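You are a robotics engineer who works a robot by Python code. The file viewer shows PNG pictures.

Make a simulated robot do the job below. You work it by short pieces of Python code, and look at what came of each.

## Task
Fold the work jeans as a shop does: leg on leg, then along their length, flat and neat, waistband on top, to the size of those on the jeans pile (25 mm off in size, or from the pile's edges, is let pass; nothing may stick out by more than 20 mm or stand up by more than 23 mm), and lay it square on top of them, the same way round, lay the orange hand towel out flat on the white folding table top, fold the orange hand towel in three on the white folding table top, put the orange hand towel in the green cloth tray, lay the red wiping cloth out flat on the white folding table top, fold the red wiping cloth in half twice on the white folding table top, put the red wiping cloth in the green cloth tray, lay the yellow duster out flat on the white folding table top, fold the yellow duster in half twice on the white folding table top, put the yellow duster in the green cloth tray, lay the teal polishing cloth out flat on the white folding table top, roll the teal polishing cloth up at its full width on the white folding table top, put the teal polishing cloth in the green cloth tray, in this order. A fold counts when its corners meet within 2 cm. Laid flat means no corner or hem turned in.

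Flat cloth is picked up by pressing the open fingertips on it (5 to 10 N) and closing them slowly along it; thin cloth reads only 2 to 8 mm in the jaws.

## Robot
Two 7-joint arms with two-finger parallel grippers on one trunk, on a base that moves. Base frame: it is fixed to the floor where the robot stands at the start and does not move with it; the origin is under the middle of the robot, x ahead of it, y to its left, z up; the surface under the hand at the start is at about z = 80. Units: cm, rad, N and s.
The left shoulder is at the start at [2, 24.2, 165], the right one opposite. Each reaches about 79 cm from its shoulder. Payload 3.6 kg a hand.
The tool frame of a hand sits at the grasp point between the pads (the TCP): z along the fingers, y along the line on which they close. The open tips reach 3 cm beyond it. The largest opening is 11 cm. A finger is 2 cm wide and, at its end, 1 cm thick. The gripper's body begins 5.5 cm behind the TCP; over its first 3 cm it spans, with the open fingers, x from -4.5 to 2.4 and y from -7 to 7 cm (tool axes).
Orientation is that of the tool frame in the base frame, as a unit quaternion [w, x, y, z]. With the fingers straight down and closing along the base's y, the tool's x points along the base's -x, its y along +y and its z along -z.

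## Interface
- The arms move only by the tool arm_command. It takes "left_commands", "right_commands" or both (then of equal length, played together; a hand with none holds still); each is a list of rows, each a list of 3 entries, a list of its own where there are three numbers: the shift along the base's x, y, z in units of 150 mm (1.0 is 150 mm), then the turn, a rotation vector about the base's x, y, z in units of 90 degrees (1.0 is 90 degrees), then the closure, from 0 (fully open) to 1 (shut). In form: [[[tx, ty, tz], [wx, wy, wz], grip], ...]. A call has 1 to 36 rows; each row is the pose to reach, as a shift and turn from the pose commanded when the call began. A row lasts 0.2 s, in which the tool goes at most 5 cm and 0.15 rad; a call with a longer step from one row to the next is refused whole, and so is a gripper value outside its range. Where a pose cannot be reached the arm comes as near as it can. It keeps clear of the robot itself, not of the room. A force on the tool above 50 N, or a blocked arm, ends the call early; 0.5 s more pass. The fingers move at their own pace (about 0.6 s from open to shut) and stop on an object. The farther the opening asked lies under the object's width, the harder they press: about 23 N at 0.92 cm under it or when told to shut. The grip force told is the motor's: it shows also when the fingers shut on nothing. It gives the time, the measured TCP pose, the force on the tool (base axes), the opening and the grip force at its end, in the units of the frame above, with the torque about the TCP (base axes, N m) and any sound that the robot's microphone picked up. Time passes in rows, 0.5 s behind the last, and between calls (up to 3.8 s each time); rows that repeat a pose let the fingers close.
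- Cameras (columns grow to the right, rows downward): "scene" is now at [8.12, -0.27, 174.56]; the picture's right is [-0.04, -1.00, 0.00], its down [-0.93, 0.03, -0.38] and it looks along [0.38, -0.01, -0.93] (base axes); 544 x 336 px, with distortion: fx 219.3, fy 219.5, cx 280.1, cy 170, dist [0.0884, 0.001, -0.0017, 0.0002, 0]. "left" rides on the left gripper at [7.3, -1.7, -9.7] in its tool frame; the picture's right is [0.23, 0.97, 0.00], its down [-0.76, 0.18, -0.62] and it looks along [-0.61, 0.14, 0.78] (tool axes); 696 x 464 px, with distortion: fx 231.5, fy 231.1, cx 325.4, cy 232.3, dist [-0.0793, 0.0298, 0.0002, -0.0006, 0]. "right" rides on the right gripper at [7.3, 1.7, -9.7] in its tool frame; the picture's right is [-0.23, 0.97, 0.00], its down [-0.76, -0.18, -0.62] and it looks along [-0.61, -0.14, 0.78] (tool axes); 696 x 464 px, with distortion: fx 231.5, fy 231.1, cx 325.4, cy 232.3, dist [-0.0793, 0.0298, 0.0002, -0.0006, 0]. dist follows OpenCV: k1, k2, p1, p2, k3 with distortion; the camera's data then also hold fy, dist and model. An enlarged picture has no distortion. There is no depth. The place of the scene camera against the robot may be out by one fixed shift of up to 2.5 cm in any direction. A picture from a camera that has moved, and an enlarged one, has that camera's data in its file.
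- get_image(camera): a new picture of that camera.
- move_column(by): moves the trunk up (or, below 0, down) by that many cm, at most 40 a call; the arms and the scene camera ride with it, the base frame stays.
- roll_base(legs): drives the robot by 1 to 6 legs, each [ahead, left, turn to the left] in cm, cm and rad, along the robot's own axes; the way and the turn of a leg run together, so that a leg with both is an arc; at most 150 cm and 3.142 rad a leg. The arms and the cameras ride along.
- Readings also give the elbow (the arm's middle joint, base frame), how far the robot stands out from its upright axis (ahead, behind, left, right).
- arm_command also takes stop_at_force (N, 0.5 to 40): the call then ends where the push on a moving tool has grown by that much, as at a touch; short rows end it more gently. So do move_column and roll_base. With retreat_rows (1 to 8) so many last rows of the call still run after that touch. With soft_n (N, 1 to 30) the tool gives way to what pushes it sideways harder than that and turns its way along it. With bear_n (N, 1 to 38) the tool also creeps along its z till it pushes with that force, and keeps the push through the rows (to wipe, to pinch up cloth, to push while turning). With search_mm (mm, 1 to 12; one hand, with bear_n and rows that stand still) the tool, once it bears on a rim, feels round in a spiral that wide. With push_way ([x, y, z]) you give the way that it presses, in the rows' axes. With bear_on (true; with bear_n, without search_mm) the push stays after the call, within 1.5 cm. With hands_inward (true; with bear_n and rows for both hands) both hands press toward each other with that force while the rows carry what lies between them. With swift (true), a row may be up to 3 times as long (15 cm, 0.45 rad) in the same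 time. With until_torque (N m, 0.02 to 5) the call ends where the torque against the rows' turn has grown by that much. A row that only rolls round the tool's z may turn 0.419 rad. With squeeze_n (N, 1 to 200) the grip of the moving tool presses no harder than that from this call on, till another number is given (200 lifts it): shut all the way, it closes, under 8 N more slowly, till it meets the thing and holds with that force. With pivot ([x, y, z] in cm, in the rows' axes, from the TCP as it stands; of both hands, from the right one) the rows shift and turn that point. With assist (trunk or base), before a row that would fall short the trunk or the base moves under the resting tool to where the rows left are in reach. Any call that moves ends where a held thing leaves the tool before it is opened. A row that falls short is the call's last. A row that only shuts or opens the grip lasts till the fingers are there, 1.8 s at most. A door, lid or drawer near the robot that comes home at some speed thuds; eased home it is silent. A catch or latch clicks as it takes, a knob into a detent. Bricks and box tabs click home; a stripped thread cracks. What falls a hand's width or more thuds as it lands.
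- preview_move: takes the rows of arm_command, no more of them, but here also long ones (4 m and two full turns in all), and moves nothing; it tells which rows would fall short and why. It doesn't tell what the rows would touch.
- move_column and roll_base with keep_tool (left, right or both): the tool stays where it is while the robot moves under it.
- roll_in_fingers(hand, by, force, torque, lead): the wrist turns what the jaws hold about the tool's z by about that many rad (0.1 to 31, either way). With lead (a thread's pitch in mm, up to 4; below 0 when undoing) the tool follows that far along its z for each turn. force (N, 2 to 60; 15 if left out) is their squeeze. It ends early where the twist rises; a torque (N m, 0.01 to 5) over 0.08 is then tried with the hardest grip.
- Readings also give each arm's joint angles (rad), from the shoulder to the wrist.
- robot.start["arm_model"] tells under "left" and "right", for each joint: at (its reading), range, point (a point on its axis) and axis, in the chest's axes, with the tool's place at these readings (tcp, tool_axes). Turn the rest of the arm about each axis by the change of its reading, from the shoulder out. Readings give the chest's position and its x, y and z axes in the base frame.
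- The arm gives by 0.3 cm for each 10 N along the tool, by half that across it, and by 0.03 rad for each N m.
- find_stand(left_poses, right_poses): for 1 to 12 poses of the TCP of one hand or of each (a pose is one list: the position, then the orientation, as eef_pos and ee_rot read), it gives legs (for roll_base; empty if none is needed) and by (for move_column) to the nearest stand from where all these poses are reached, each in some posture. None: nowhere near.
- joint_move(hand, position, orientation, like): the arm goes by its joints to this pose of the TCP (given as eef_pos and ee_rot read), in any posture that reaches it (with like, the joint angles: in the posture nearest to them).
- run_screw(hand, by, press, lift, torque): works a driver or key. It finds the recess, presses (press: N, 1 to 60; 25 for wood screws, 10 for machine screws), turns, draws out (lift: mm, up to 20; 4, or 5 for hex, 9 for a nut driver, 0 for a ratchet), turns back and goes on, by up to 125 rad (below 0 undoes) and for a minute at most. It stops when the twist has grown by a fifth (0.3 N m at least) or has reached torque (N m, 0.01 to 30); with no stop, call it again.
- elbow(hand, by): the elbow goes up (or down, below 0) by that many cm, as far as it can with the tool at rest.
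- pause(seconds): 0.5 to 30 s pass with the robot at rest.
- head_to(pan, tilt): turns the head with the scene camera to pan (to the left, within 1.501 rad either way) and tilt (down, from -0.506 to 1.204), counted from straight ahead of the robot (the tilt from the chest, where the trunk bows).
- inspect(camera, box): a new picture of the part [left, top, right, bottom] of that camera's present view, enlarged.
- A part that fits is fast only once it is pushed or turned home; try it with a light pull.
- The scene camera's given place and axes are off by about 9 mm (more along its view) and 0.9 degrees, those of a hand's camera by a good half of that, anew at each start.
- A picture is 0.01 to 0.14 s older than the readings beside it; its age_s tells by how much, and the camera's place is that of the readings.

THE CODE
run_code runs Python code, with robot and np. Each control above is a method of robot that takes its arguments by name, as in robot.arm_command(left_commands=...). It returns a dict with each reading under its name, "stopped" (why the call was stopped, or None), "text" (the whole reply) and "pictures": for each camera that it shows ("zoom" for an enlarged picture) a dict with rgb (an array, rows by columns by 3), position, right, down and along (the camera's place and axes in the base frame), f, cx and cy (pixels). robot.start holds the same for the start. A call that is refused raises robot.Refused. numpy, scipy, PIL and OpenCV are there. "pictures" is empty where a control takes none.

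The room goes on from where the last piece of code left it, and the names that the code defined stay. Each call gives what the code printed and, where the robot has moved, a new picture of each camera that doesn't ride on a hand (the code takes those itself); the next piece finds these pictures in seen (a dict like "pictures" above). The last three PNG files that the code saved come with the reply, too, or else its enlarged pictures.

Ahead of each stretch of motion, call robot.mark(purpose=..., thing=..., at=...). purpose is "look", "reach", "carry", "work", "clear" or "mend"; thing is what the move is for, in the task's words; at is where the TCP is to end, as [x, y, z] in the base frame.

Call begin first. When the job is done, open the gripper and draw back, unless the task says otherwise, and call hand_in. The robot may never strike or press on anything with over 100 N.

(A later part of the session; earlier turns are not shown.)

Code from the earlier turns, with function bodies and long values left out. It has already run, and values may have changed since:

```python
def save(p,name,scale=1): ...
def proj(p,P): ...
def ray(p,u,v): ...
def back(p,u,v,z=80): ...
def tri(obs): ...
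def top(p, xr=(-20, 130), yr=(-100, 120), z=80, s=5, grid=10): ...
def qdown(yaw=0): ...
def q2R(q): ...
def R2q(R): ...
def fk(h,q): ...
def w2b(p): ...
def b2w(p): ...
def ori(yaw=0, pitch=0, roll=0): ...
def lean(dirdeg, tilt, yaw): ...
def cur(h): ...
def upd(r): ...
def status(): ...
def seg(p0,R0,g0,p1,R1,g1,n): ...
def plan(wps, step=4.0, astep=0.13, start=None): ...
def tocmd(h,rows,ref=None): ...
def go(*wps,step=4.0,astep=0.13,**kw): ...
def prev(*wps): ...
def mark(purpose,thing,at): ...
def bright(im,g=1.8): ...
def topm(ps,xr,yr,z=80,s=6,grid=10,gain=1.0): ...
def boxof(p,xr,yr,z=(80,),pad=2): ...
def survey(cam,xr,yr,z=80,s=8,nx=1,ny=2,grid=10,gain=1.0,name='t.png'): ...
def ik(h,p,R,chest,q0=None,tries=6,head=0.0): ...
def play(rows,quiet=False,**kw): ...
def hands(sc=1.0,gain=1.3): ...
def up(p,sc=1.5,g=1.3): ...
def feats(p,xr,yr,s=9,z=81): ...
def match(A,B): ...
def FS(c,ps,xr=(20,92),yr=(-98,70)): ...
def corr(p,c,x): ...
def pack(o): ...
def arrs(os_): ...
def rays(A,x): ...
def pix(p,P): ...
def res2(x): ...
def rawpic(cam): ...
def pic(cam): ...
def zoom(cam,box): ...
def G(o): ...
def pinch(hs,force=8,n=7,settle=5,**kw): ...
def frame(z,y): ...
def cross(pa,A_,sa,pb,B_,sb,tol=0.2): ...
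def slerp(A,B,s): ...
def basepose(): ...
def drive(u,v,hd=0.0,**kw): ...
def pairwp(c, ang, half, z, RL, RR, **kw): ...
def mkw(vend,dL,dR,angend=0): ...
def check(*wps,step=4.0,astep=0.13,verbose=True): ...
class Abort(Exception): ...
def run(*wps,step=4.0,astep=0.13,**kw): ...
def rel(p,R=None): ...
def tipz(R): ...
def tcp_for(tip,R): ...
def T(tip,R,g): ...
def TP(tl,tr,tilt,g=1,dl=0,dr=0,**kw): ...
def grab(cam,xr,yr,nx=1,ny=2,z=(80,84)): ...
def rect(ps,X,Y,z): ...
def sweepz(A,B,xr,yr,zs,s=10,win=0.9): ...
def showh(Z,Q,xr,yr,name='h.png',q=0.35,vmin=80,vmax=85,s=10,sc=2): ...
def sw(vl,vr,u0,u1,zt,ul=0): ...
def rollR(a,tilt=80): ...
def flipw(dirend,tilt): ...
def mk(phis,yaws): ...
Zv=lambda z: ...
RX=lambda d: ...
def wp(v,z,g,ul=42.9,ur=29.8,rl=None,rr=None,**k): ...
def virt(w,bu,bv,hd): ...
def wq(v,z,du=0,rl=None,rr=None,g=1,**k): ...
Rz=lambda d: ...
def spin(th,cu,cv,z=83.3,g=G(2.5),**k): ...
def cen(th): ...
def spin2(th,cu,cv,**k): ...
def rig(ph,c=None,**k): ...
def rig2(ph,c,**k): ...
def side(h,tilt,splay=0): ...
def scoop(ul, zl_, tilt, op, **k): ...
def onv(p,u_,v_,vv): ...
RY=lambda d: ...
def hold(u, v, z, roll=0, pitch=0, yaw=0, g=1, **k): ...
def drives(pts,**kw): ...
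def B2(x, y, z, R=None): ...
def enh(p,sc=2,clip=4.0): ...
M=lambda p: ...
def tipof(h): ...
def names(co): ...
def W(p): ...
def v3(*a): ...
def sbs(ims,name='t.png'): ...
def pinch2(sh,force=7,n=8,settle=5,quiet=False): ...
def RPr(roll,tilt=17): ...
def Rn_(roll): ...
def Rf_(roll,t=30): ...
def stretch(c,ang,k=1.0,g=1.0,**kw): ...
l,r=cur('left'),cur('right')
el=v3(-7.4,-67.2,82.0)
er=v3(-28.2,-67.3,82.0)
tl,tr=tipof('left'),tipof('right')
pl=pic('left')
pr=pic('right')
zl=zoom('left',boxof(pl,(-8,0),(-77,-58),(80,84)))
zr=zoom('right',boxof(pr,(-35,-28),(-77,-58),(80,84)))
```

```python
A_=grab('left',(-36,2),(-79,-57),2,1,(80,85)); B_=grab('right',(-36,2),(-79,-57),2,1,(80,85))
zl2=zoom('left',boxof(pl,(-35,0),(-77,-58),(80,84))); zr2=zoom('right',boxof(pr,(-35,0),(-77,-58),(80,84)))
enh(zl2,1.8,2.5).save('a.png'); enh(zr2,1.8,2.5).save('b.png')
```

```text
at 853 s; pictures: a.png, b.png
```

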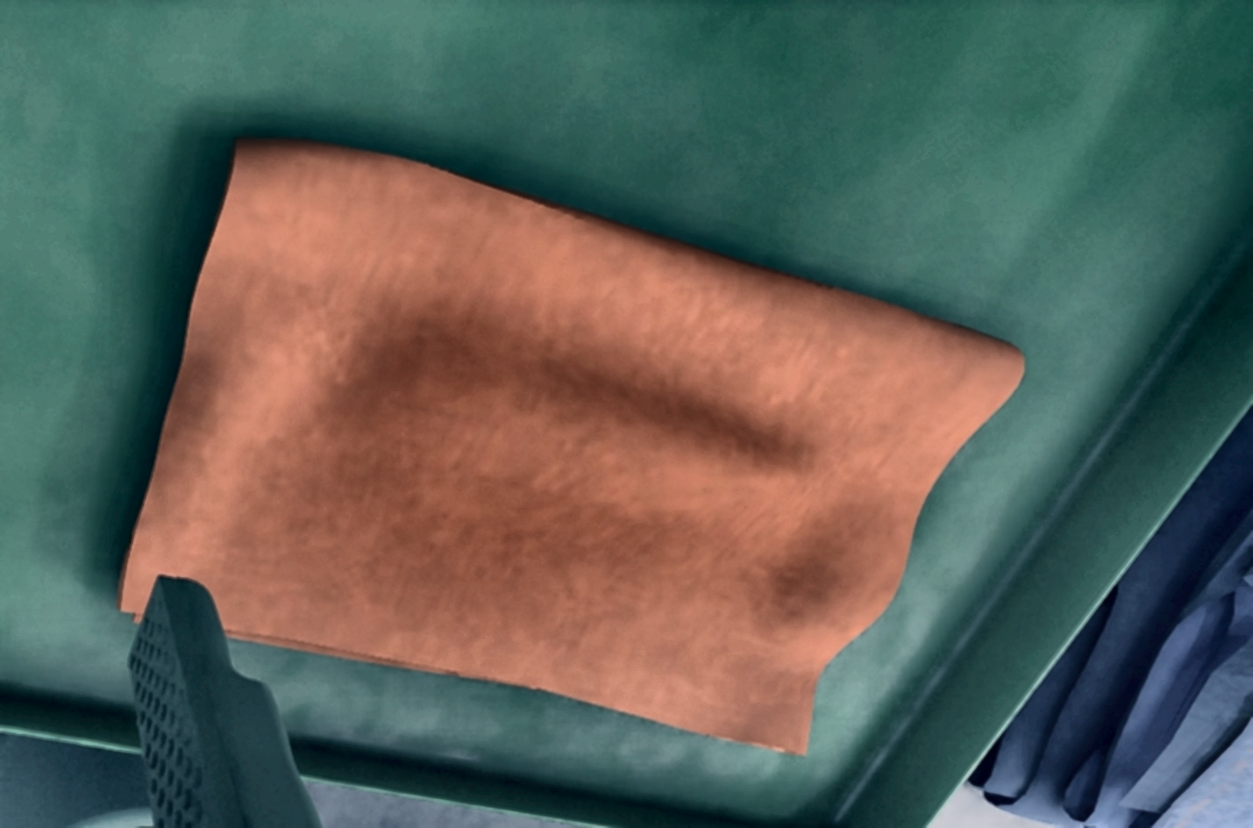

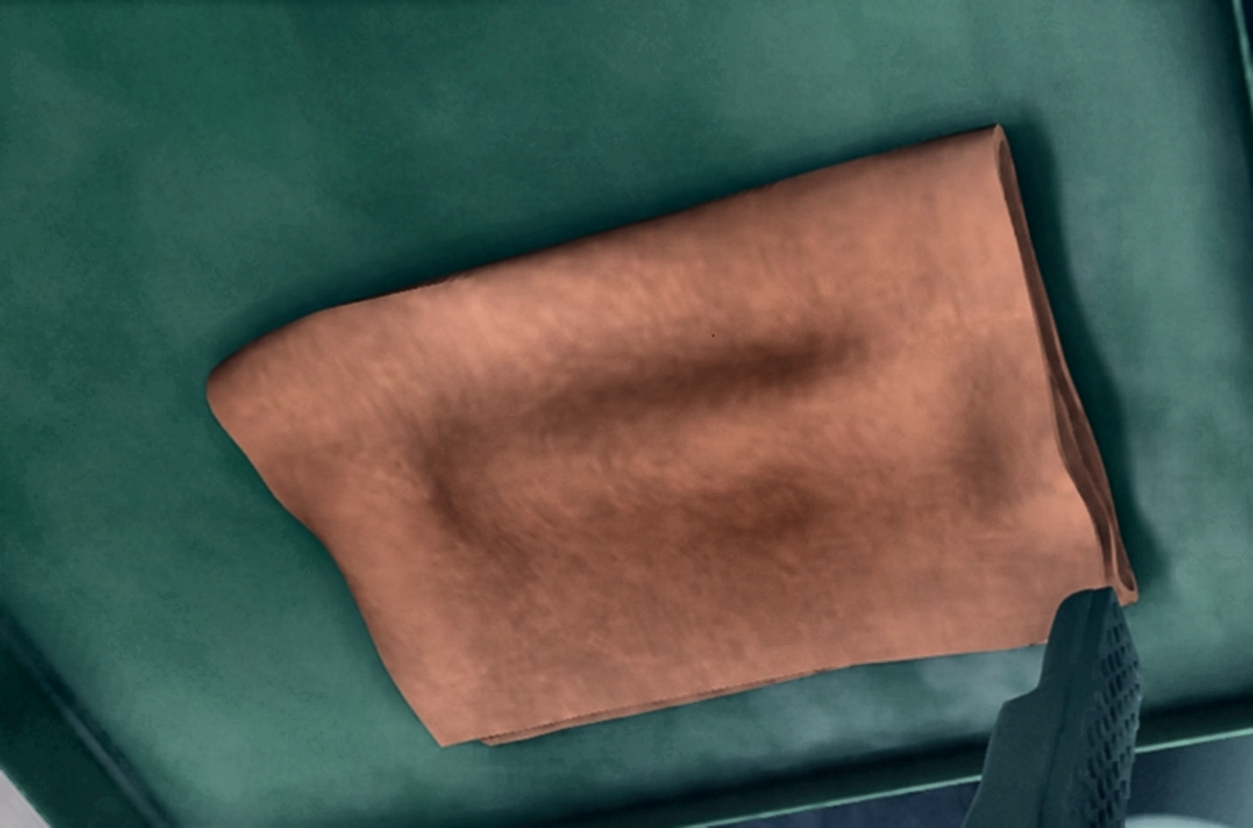

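```python
s_=1.8
print('top corner +u',tri([(zl2,122/s_,611/s_),(zr2,443/s_,745/s_)]))
print('fold end +u',tri([(zl2,135/s_,620/s_),(zr2,490/s_,744/s_)]))
def polytri(pa,la,pb,lb,sa,sb,n=60):
    lb=np.array(lb,float); t=np.linspace(0,len(lb)-1,n)
    LB=np.stack([np.interp(t,np.arange(len(lb)),lb[:,0]),np.interp(t,np.arange(len(lb)),lb[:,1])],1)
    for a in la:
        best=min(((tri([(pa,a[0]/sa,a[1]/sa),(pb,b[0]/sb,b[1]/sb)]),b) for b in LB),key=lambda z:z[0][1][0])
        print(a,np.round(best[0][0],1),round(best[0][1][0],2),np.round(best[1]))
polytri(zl2,[(232,175),(205,260),(186,345),(168,420),(148,500),(127,570)],zr2,[(208,390),(240,440),(285,505),(325,542),(352,590),(385,665),(443,745)],s_,s_)
print()
polytri(zl2,[(1020,380),(965,440),(922,510),(900,580),(860,630),(820,680),(807,750)],zr2,[(997,135),(1005,210),(1030,310),(1050,390),(1060,455),(1090,510),(1105,585),(1115,610)],s_,s_)
Z,Q=sweepz(A_,B_,(-35,0),(-77,-58),np.arange(80.5,86,0.1),win=2.0); showh(Z,Q,(-35,0),(-77,-58),name='h.png',q=0.3,vmin=81,vmax=85.5,sc=2)
```

```text
top corner +u (array([ -2.74329674, -60.39939205,  82.32426349]), [np.float64(0.1378555246971293), np.float64(0.1378555246971203)])
fold end +u (array([ -3.57529428, -59.80392945,  81.24777024]), [np.float64(0.18028485242425088), np.float64(0.18028485242423364)])
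(232, 175) [ -2.5 -74.2  82.5] 0.03 [211. 395.]
(205, 260) [ -2.4 -72.   82.4] 0.03 [254. 461.]
(186, 345) [ -2.6 -69.6  82.2] 0.03 [303. 521.]
(168, 420) [ -2.7 -67.3  82. ] 0.05 [346. 579.]
(148, 500) [ -2.6 -64.6  82.4] 0.01 [378. 648.]
(127, 570) [ -2.5 -62.1  82.3] 0.04 [414. 704.]

(1020, 380) [-32.  -74.9  82. ] 0.03 [999. 153.]
(965, 440) [-31.6 -72.6  81.8] 0.04 [1013.  241.]
(922, 510) [-31.6 -70.2  81.9] 0.06 [1033.  321.]
(900, 580) [-31.6 -67.6  82.6] 0.05 [1052.  403.]
(860, 630) [-31.5 -65.5  82.5] 0.02 [1068.  470.]
(820, 680) [-31.7 -63.1  82.1] 0.04 [1095.  535.]
(807, 750) [-31.9 -60.5  83.1] 0.04 [1115.  610.]
at 853 s; pictures: h.png
```

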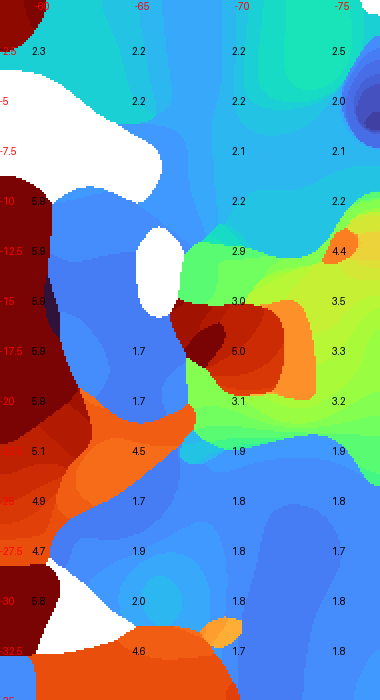

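```python
mark('reach','red wiping cloth',(40,52,90))
drives([(-14,-2,-45),(-2.5,26,8)])
survey('scene',(20,58),(44,78),z=81.5,s=26,nx=1,ny=1,grid=5,gain=1.3)
ps=pic('scene'); zs=zoom('scene',boxof(ps,(24,54),(48,74),(80,85))); enh(zs,2.4,2.5).save('a.png')
```

```text
left p [37.  53.2 98.9] z [ 0.26  0.04 -0.97] y [ 0.13 -0.99 -0.  ] F [-1.1 -0.4 -0.3] open 4.05 gf 0.1 q [ 1.76  0.9  -1.94  2.16 -2.37  1.45  0.92] elb [ 17.  76. 126.]
right p [ 42.3  13.8 100.6] z [ 0.26  0.04 -0.97] y [ 0.13 -0.99 -0.  ] F [ 0.3 -0.6 -0.8] open 3.98 gf 0.0 q [ 1.71  0.84 -1.82  2.17 -2.41  1.58  0.94] elb [ 32. -15. 125.]
base [-3. 26.] 0.142 chest [  0.9  26.5 124.8] stands [49.9, 31.5, 53.8, 52.3] t 858.5 stopped None
at 858 s; pictures: scene, t.png, a.png
```

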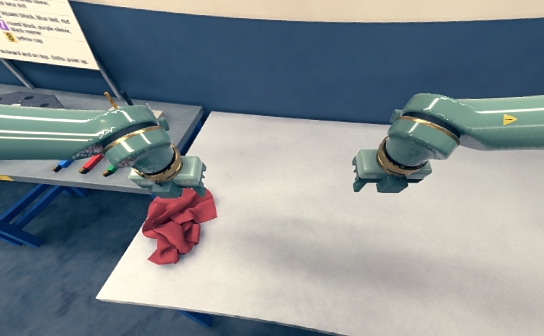

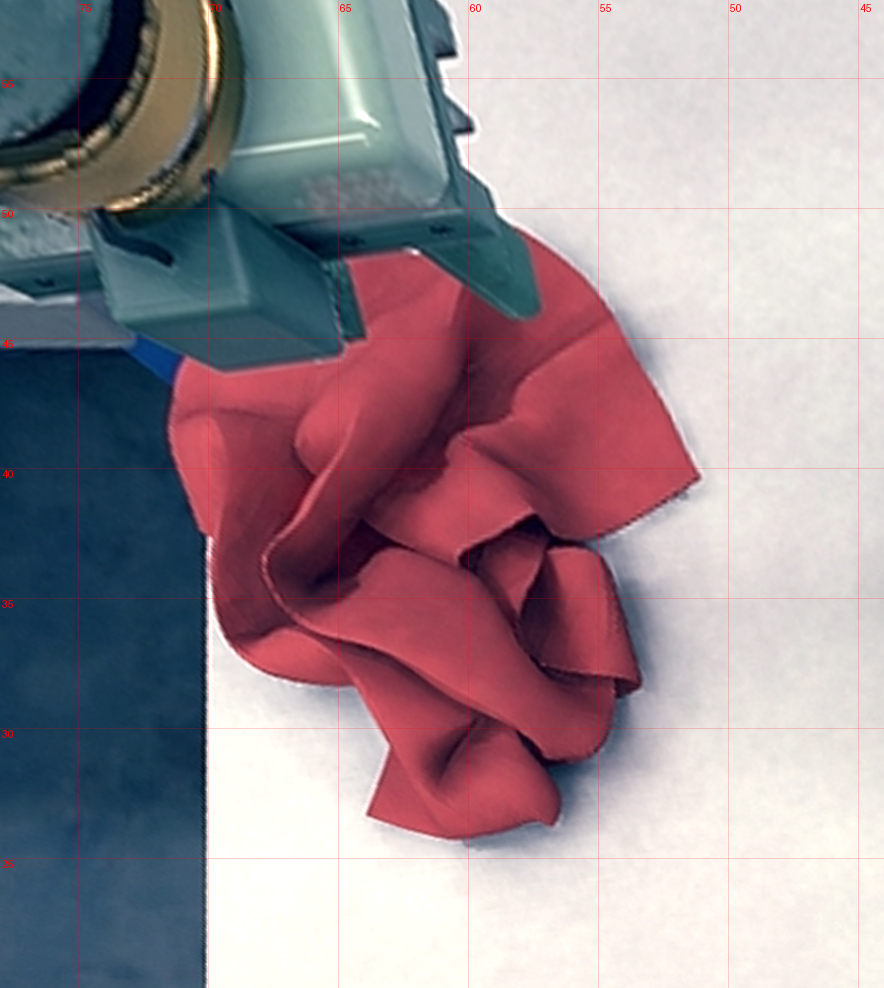

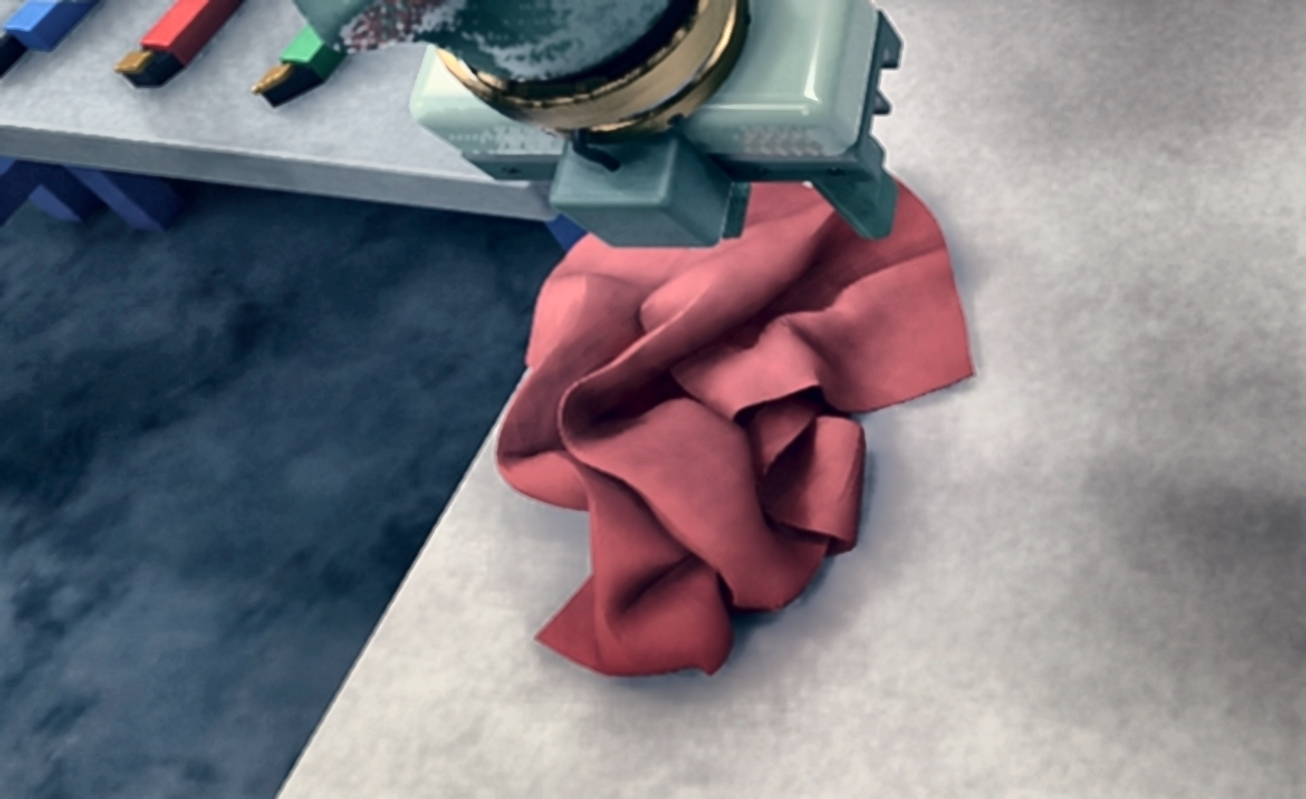

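```python
pl=pic('left'); pr=pic('right')
zl=zoom('left',boxof(pl,(26,54),(48,72),(80,85))); enh(zl,2,2.5).save('a.png')
zr=zoom('right',boxof(pr,(26,54),(48,72),(80,85))); enh(zr,2,2.5).save('b.png')
```

```text
at 858 s; pictures: a.png, b.png
```

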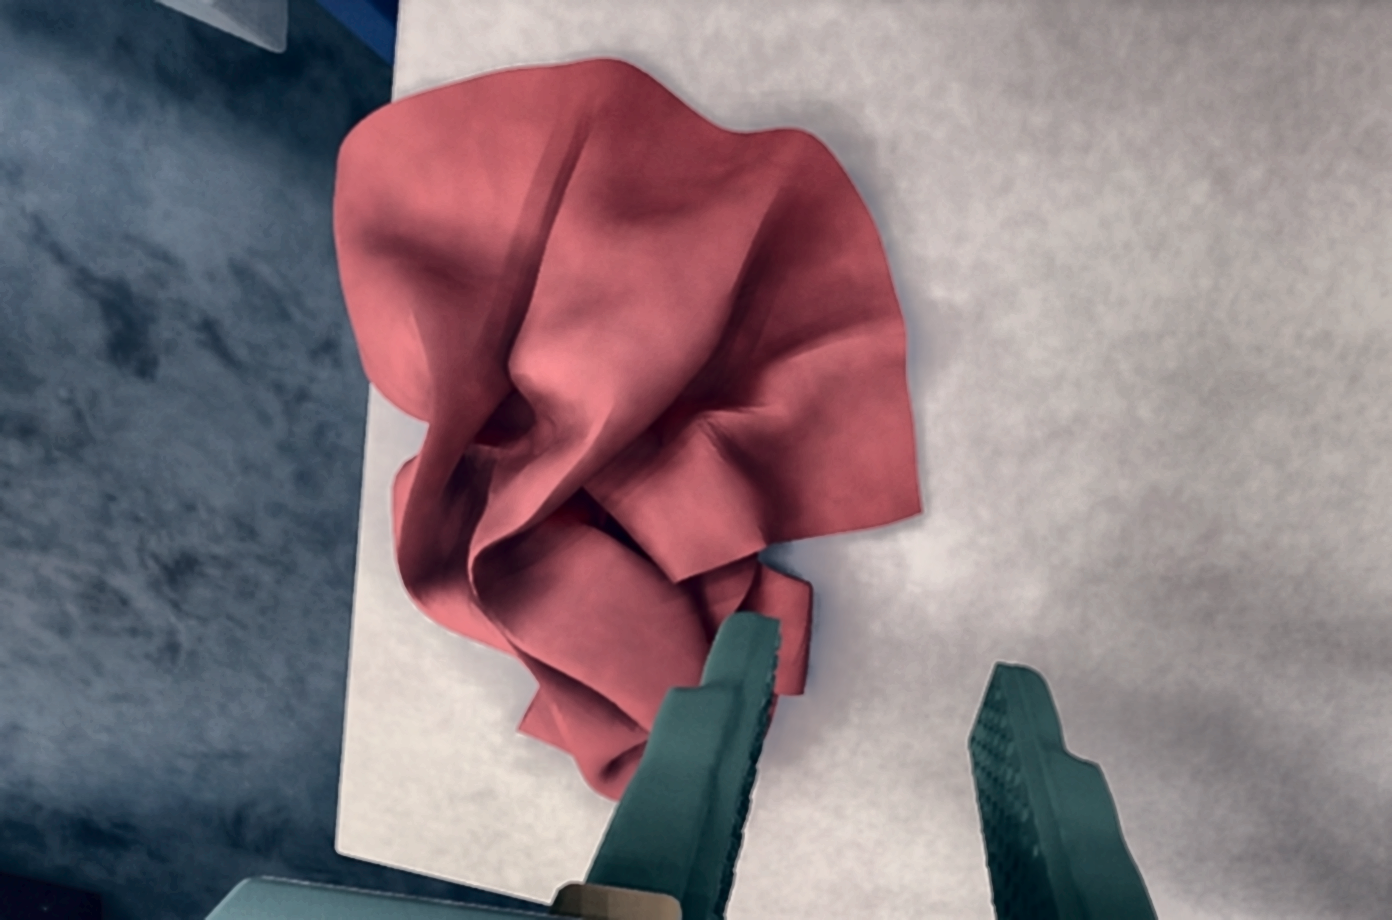

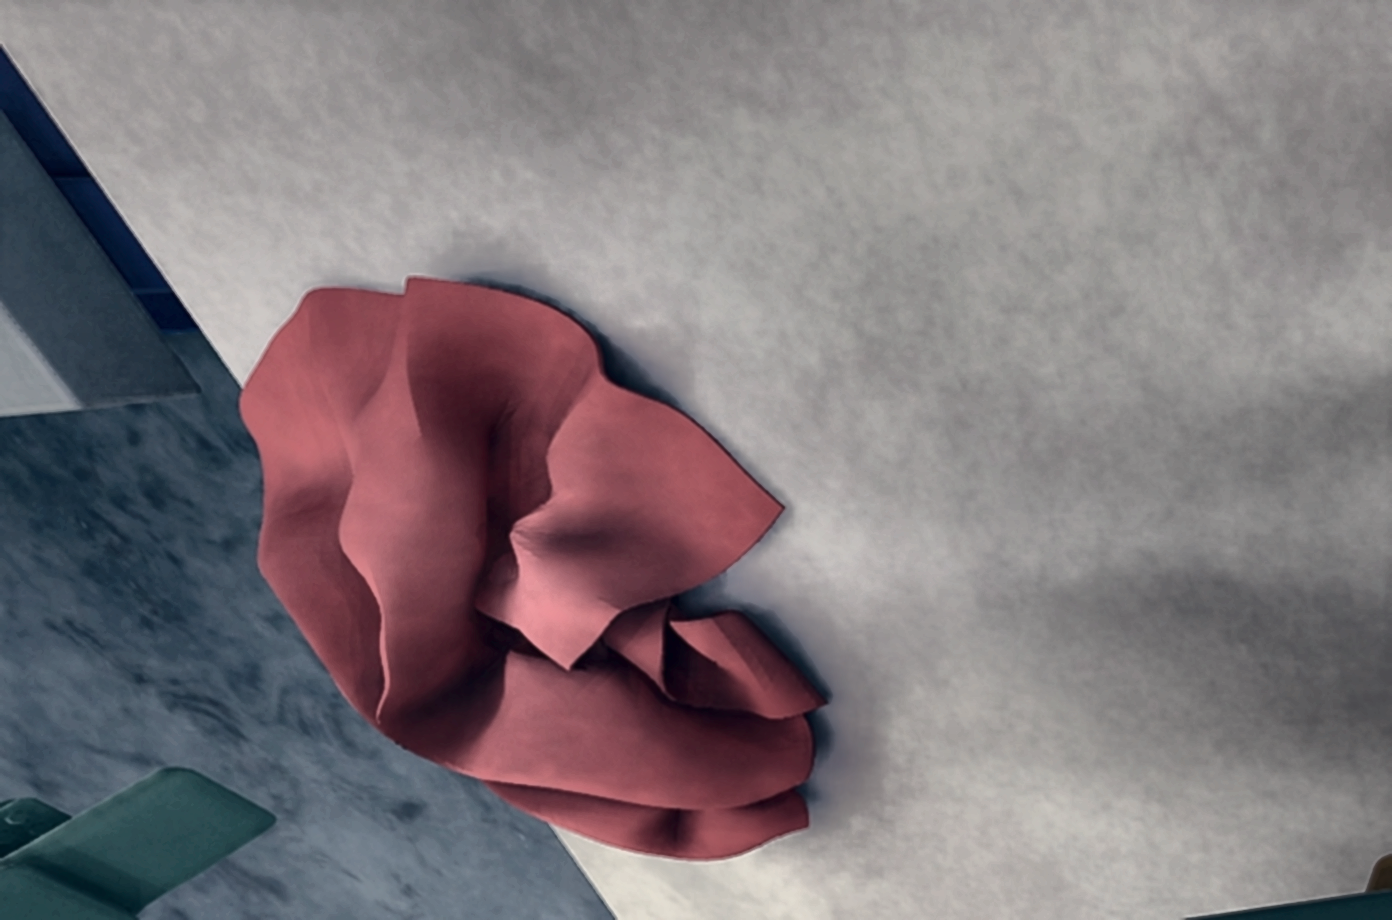

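```python
Cc,res_=tri([(zl,921/2,512/2),(zr,784/2,508/2)]); print(Cc,res_)
h1=back(zl,908/2,400/2,80.3); h2=back(zl,840/2,532/2,80.2); print(h1,h2,back(zl,921/2,512/2,80.15))
d1=(h1-Cc)*v3(1,1,0); d1/=np.linalg.norm(d1); a1=np.degrees(np.arctan2(d1[1],d1[0])); print(a1)
inw=Rz(90).apply(d1)
OP=3.2
Rp=Rz(a1)*RX(3)*ori(180)
c=v3(Cc[0],Cc[1],81.0)+d1*1.5+inw*(OP/2-0.4)
mark('reach','red wiping cloth',c+v3(0,0,2))
run(dict(left=T(c+v3(0,0,3),Rp,G(OP))),dict(left=T(c,Rp,G(OP)),step=2))
pinch2({'left':inw*1.3},force=7,n=8)
zl=zoom('left',[230,110,420,280]); enh(zl,1.6,2).save('a.png')
```

```text
[40.38575646 51.78577526 79.97745387] [np.float64(0.030469832578833997), np.float64(0.030469832578830708)]
[43.76932584 53.61736597 80.3       ] [38.63109102 54.50501509 80.2       ] [40.36110081 51.80197404 80.15      ]
28.427529393625818
  > stops so far: 1
left p [41.  53.4 83.9] z [-0.02  0.04 -1.  ] y [ 0.48 -0.88 -0.05] F [ 0.5  0.2 -0.3] open 3.16 gf 0.1 q [ 1.4   0.62 -1.89  1.53 -2.18  1.35  0.99] elb [ 23.  70. 116.]
right p [ 42.3  13.8 100.6] z [ 0.26  0.04 -0.97] y [ 0.13 -0.99 -0.  ] F [ 0.4 -0.   0.9] open 3.98 gf 0.1 q [ 1.71  0.84 -1.82  2.17 -2.41  1.58  0.94] elb [ 32. -15. 125.]
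base [-3. 26.] 0.142 chest [  0.9  26.5 124.8] stands [56.2, 31.5, 47.4, 52.2] t 860.2 stopped None
  > stops so far: 1
left p [40.5 54.5 83.1] z [-0.02  0.04 -1.  ] y [ 0.48 -0.88 -0.05] F [ 0.9 -1.8  7.8] open 0.3 gf 5.5 q [ 1.39  0.64 -1.9   1.53 -2.19  1.33  0.98] elb [ 22.  71. 116.]
right p [ 42.3  13.7 100.6] z [ 0.26  0.04 -0.97] y [ 0.13 -0.99 -0.  ] F [-0.8  0.4  0.1] open 3.98 gf 0.1 q [ 1.71  0.84 -1.82  2.17 -2.41  1.58  0.94] elb [ 32. -15. 125.]
base [-3. 26.] 0.142 chest [  0.9  26.5 124.8] stands [55.8, 31.5, 48.0, 52.3] t 863.2 stopped None
at 863 s; pictures: scene, a.png
```

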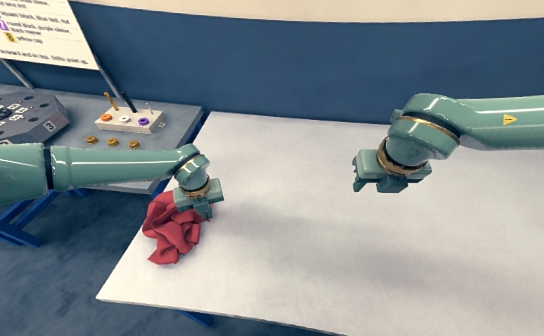

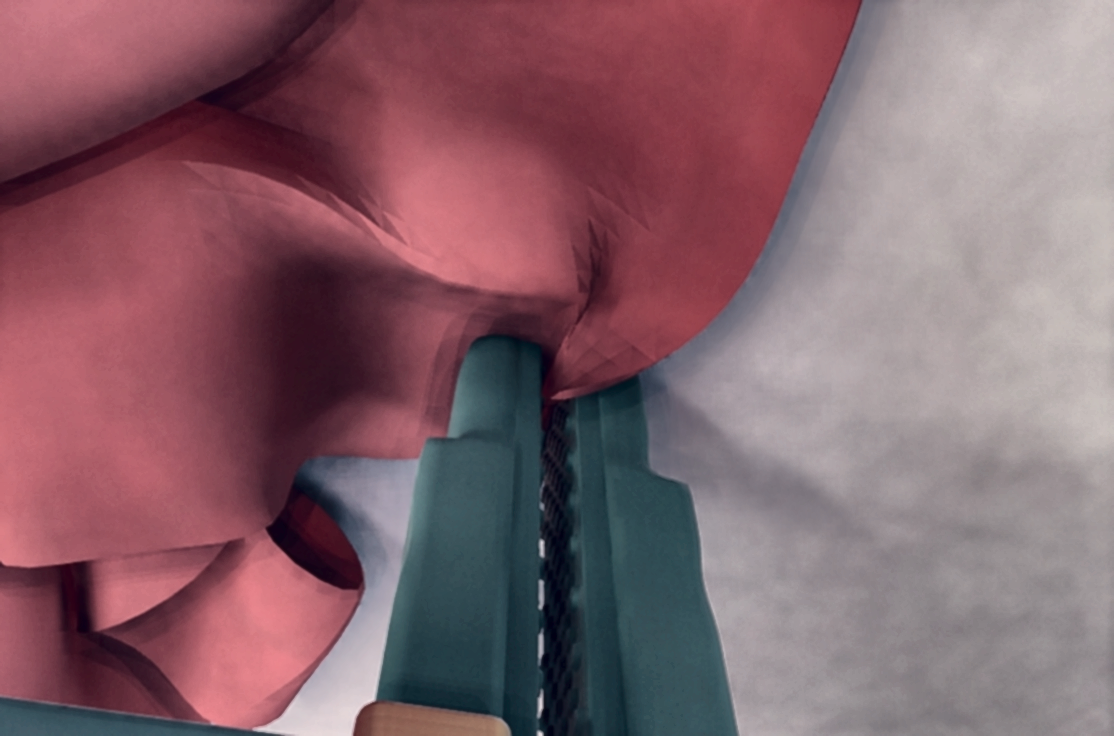

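```python
tl=tipof('left')
Rs=lean(75,75,255)
mark('work','red wiping cloth',(50,38,140))
Lh=lean(0,20,185)
run(dict(left=T(tl+v3(0.5,-0.5,4),Rp,1.0),right=(),step=2),dict(left=T(v3(44,47,100),slerp(Rp,Lh,0.4),1.0),right=T(v3(44,13,97),slerp(cur('right')[1],Rs,0.5),G(4))),
    dict(left=T(v3(49,39,126),Lh,1.0),right=T(v3(47,16,95),Rs,G(4))))
upd(robot.move_column(by=12)); upd(robot.pause(seconds=2)); status()
ps=pic('scene'); zs=zoom('scene',boxof(ps,(44,56),(25,52),(82,140))); enh(zs,2.4,2).save('a.png')
up(pic('right'),1.8,1.3).save('b.png'); zl=zoom('left',[230,130,420,300]); enh(zl,1.6,2).save('c.png')
```

```text
> stops so far: 1
left p [ 47.8  39.  128.3] z [ 0.34 -0.   -0.94] y [ 0.08 -1.    0.03] F [-0.4  0.1  0.3] open 0.24 gf 4.1 q [ 2.22  0.33 -1.64  1.46 -1.95  1.88  0.48] elb [ 24.  62. 140.]
right p [46.2 13.3 95.9] z [ 0.25  0.93 -0.26] y [ 0.97 -0.26 -0.  ] F [-0.4  0.5  0.4] open 3.98 gf 0.1 q [ 1.57  1.03 -2.26  1.75 -2.29 -0.65  0.64] elb [ 27. -20. 121.]
base [-3. 26.] 0.142 chest [  0.9  26.6 124.8] stands [57.6, 31.5, 37.9, 57.4] t 867.0 stopped None
left p [ 47.7  39.1 140.5] z [ 0.34  0.   -0.94] y [ 0.08 -1.    0.03] F [-0.3  1.  -0.6] open 0.24 gf 3.5 q [ 2.18  0.28 -1.73  1.35 -1.87  1.8   0.43] elb [ 22.  60. 153.]
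right p [ 46.3  13.2 107.8] z [ 0.25  0.93 -0.26] y [ 0.97 -0.26  0.  ] F [-0.7 -0.6  0.5] open 3.98 gf 0.0 q [ 1.47  0.99 -2.21  1.65 -2.33 -0.68  0.74] elb [ 26. -19. 132.]
base [-3. 26.] 0.142 chest [ -1.4  26.3 136.7] stands [57.5, 31.5, 37.1, 56.5] t 871.2 stopped None
at 872 s; pictures: scene, a.png, b.png, c.png
```

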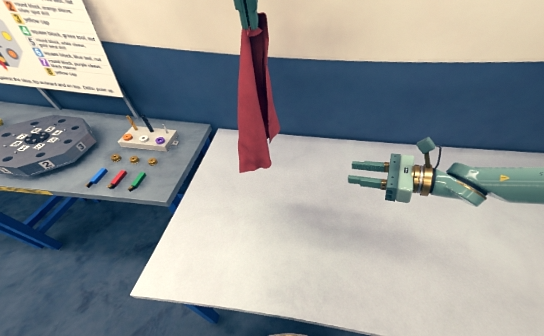

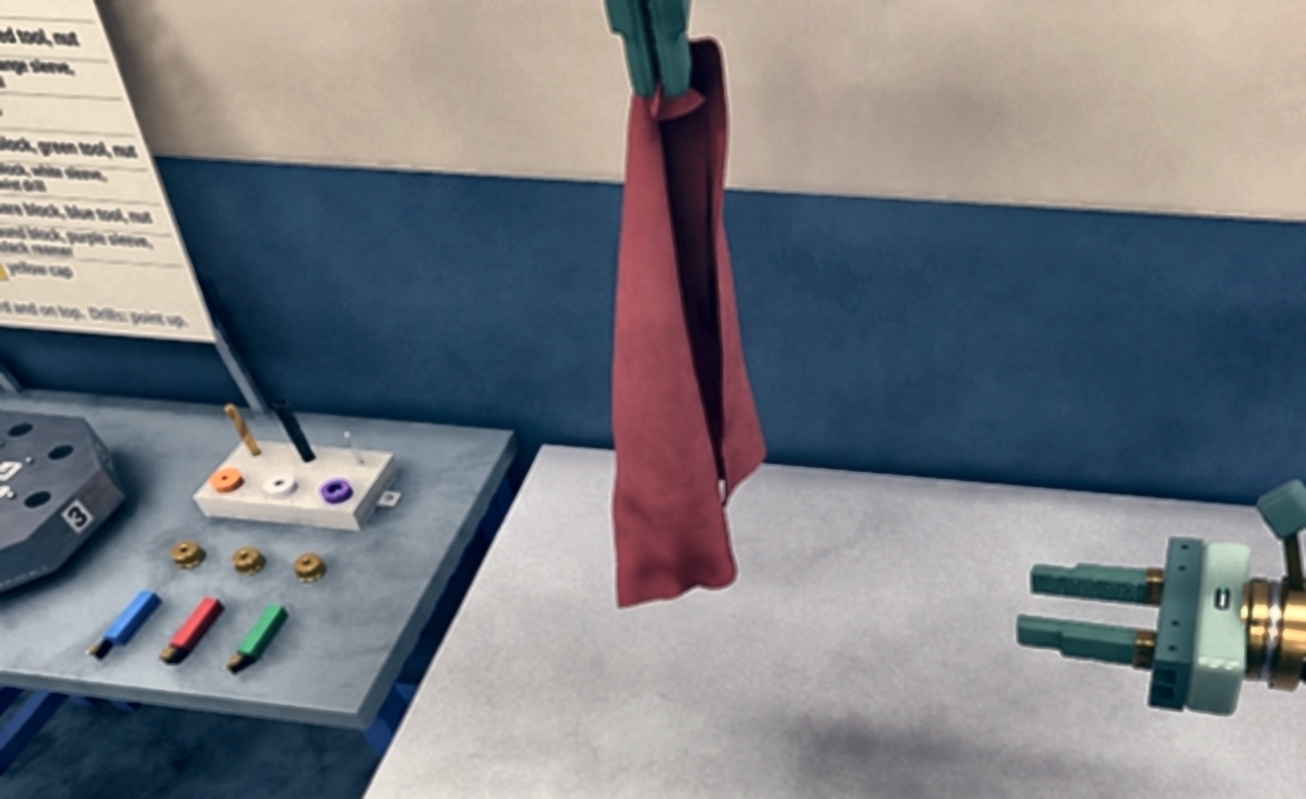

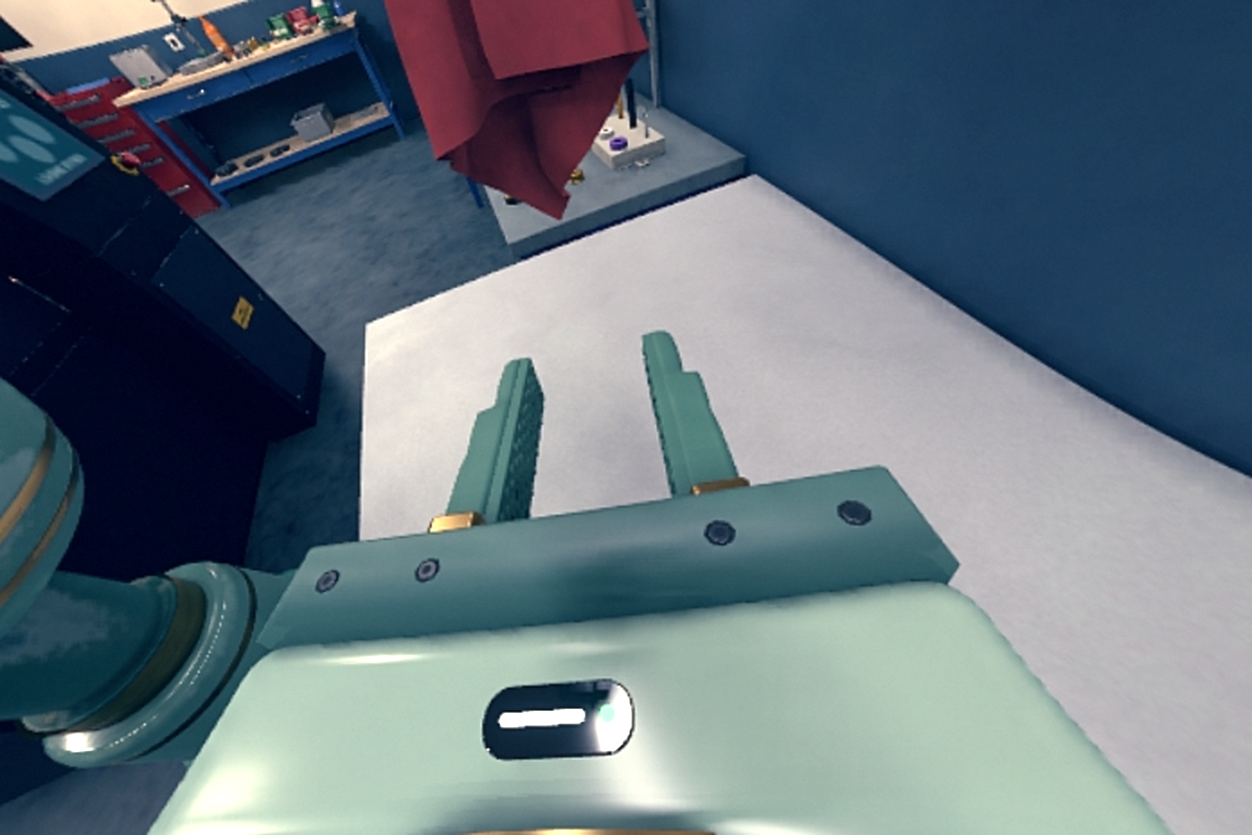

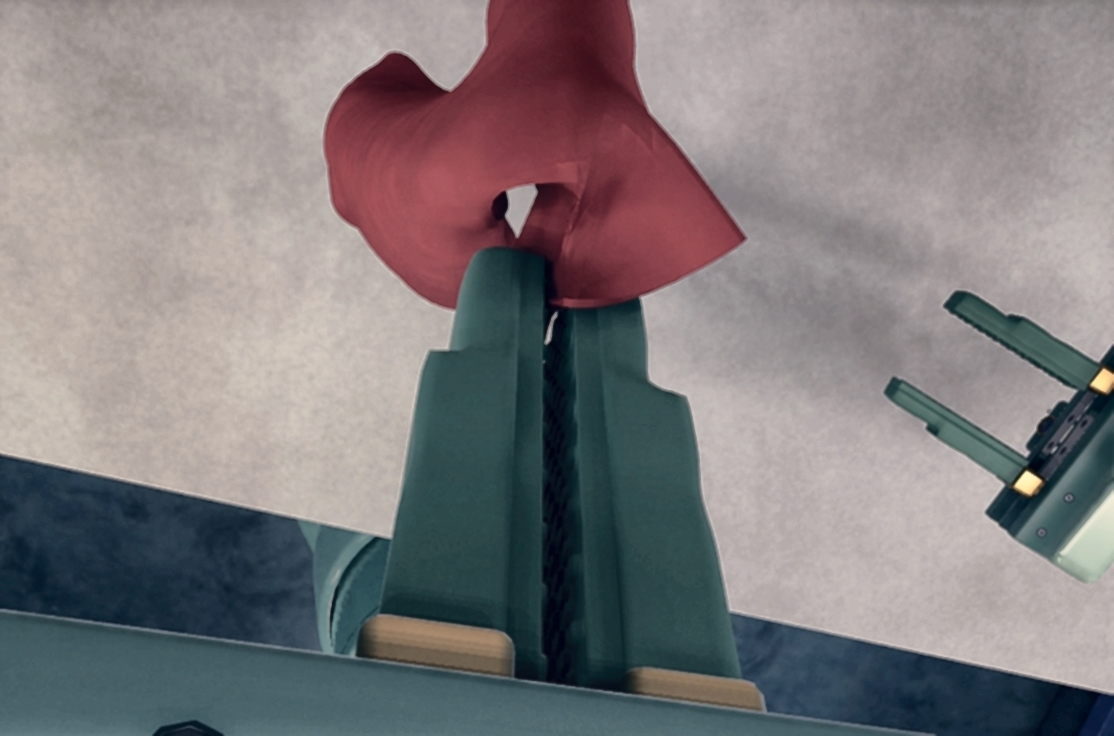

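```python
zr=zoom('right',[200,0,380,130]); zs=zoom('scene',[220,100,300,185]); zl=zoom('left',[250,80,420,230])
enh(zr,2,3).save('a.png'); enh(zs,2.4,3).save('b.png'); enh(zl,1.6,3).save('c.png')
```

```text
at 872 s; pictures: a.png, b.png, c.png
```

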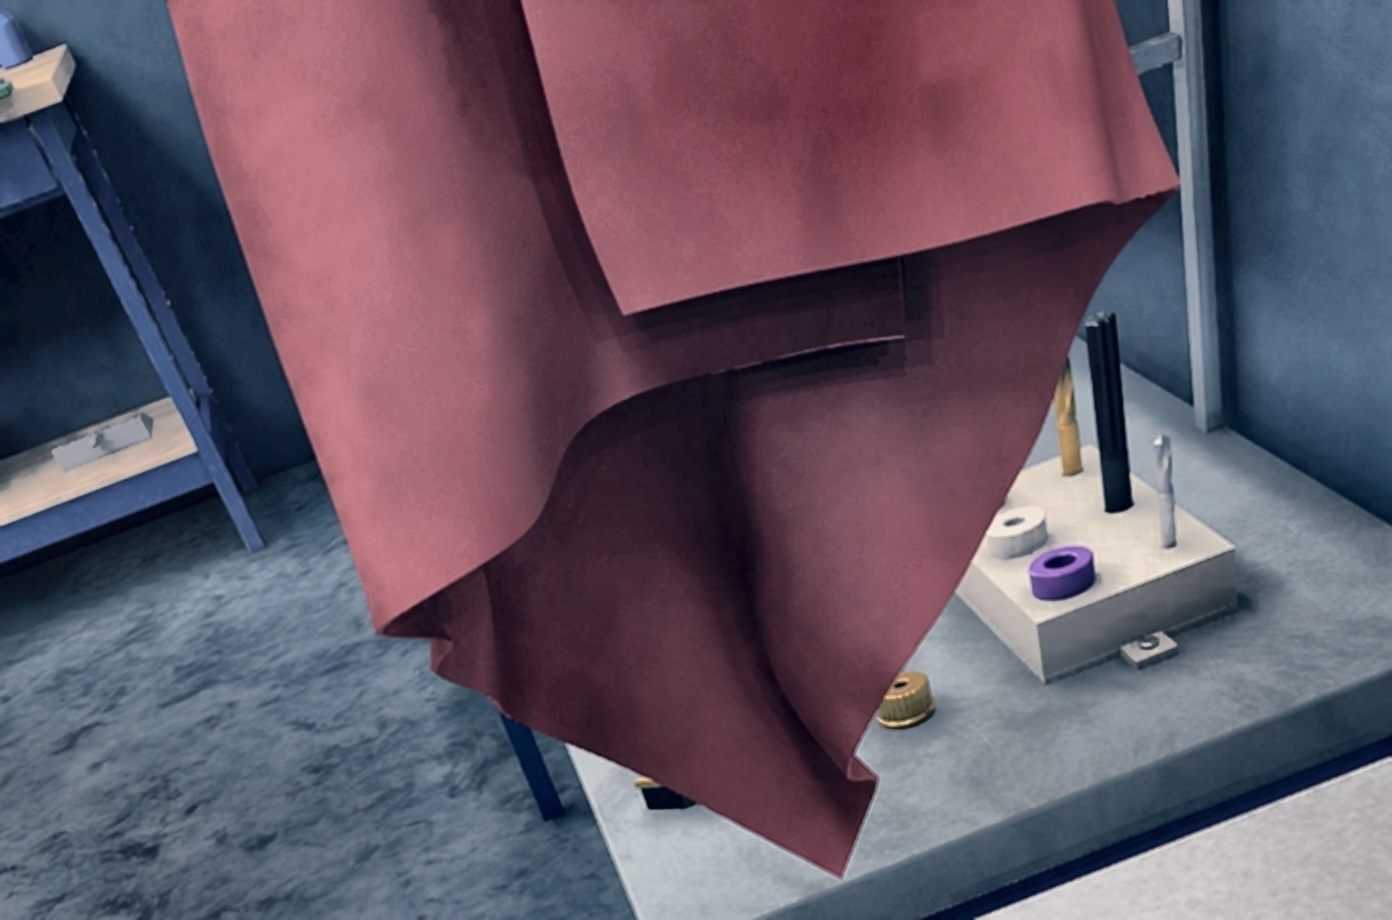

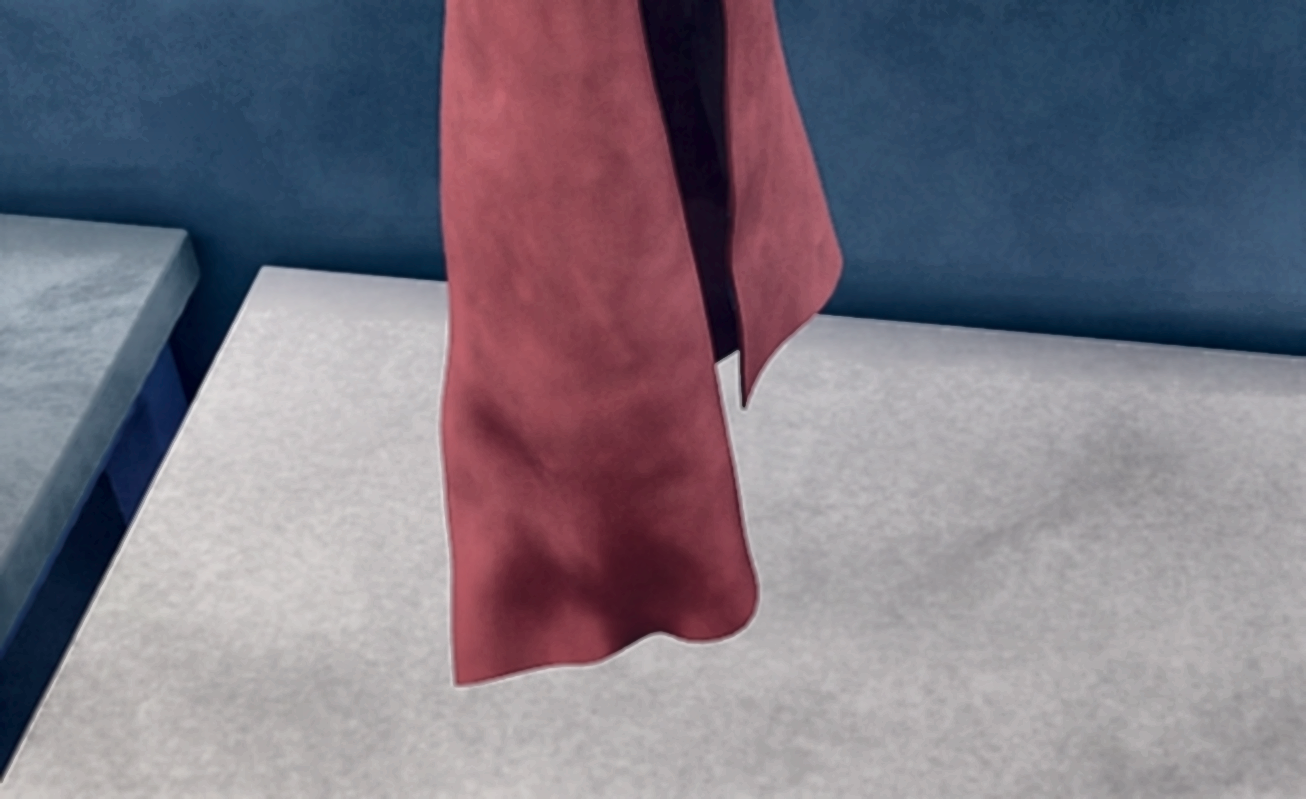

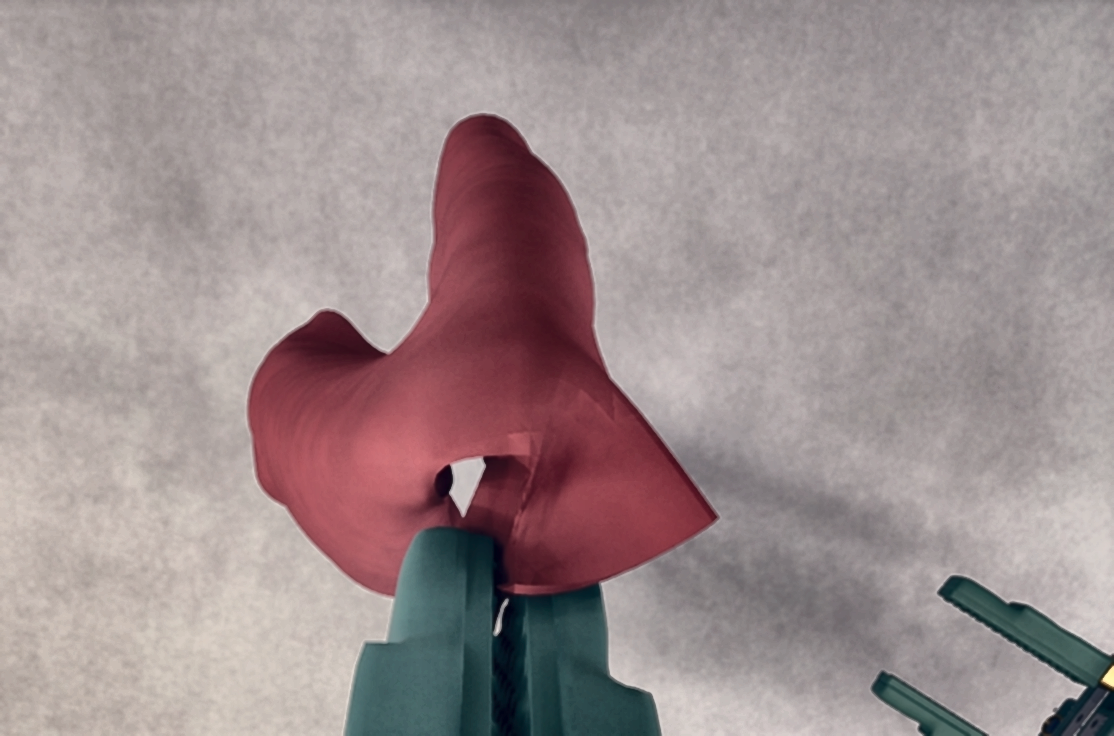

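```python
cross(zr,{'K1':(625,315),'K1h':(575,195),'K1b':(800,275),'fold':(1178,187),'K2':(903,338),'bot':(842,876),'f2':(382,632)},2,zs,{'tip':(744,408),'t2':(733,270),'t3':(780,350),'fold':(842,265),'b1':(456,685),'b2':(757,600)},2.4,0.7)
print(tipof('left'))
```

```text
K1 [('tip', [49.4, 36.9, 111.8], 0.01)]
K1h [('tip', [48.9, 36.8, 113.0], 0.5), ('t3', [49.3, 35.9, 113.7], 0.29)]
K1b [('t3', [52.3, 36.4, 111.5], 0.04)]
fold [('fold', [58.2, 35.3, 110.7], 0.55)]
K2 [('t3', [53.9, 36.7, 110.2], 0.05)]
bot [('b1', [51.9, 47.8, 96.0], 0.23), ('b2', [50.7, 37.0, 102.0], 0.45)]
f2 [('b1', [43.0, 44.0, 106.8], 0.14), ('b2', [44.0, 35.7, 109.6], 0.42)]
[ 48.75863912  39.13464378 137.66121613]
at 872 s; pictures: none, as the robot has not moved
```

```python
polytri(zs,[(757,590),(750,622),(720,640),(690,640),(660,633),(600,662),(520,672),(456,685),(728,357),(738,351)],zr,[(903,338),(800,352),(720,375),(640,397),(600,415),(570,450),(545,510),(510,548),(480,565),(430,595),(382,632),(430,640),(440,678),(500,710),(600,760),(700,808),(842,876)],2.4,2,n=200)
for z in (110,112,114,116):
    print(z,'lobe silh scene',np.round([back(zs,x/2.4,y/2.4,z)[:2] for x,y in [(717,365),(735,470),(750,550)]],1).tolist())
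```

```text
(757, 590) [ 45.   35.9 109.5] 0.02 [446. 586.]
(750, 622) [ 44.   36.  109.2] 0.01 [399. 619.]
(720, 640) [ 48.   37.7 103.9] 0.0 [695. 806.]
(690, 640) [ 50.1  39.1 101.3] 0.0 [808. 860.]
(660, 633) [ 43.9  38.4 108.6] 0.0 [399. 619.]
(600, 662) [ 45.7  40.7 105. ] 0.0 [551. 735.]
(520, 672) [ 46.7  43.5 102.9] 0.0 [607. 763.]
(456, 685) [ 43.9  44.4 105.5] 0.01 [444. 680.]
(728, 357) [ 53.5  38.1 110. ] 0.0 [862. 344.]
(738, 351) [ 53.8  37.9 110. ] 0.01 [878. 341.]
110 lobe silh scene [[53.1, 38.4], [48.9, 37.2], [45.9, 36.2]]
112 lobe silh scene [[50.9, 37.9], [46.8, 36.7], [44.0, 35.9]]
114 lobe silh scene [[48.6, 37.4], [44.8, 36.3], [42.1, 35.5]]
116 lobe silh scene [[46.3, 37.0], [42.7, 35.9], [40.2, 35.1]]
at 872 s; pictures: none, as the robot has not moved
```

```python
tl=tipof('left')
Lh2=lean(10,20,240)
Rs=lean(67,80,247); zz=Rs.as_matrix()[:,2]
mark('reach','red wiping cloth',(50,36,122))
run(dict(left=T(tl,Lh2,1.0),right=T(v3(50.3,38.2,121)-9*zz,Rs,G(2.5)),n=12))
upd(robot.pause(seconds=2.5))
zr=zoom('right',[220,20,420,260]); zs=zoom('scene',[210,30,310,190]); zl=zoom('left',[250,80,420,230])
enh(zr,2,3).save('a.png'); enh(zs,2.4,3).save('b.png'); enh(zl,1.6,3).save('c.png')
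```

```text
> stops so far: 1
left p [ 47.8  38.9 140.6] z [ 0.34  0.05 -0.94] y [ 0.82 -0.51  0.27] F [-0.4 -0.2 -0.4] open 0.24 gf 4.0 q [ 2.16  0.26 -1.7   1.33 -1.96  1.89  1.36] elb [ 22.  59. 153.]
right p [ 45.6  27.3 123.2] z [ 0.38  0.91 -0.18] y [ 0.92 -0.39 -0.01] F [-0.4 -0.1  0.8] open 2.58 gf 0.0 q [ 1.06  0.86 -1.25  2.03 -2.3   0.28  0.24] elb [ 27. -16. 126.]
base [-3. 26.] 0.142 chest [ -1.4  26.3 136.7] stands [55.4, 31.5, 36.0, 53.1] t 875.5 stopped None
at 879 s; pictures: scene, a.png, b.png, c.png
```

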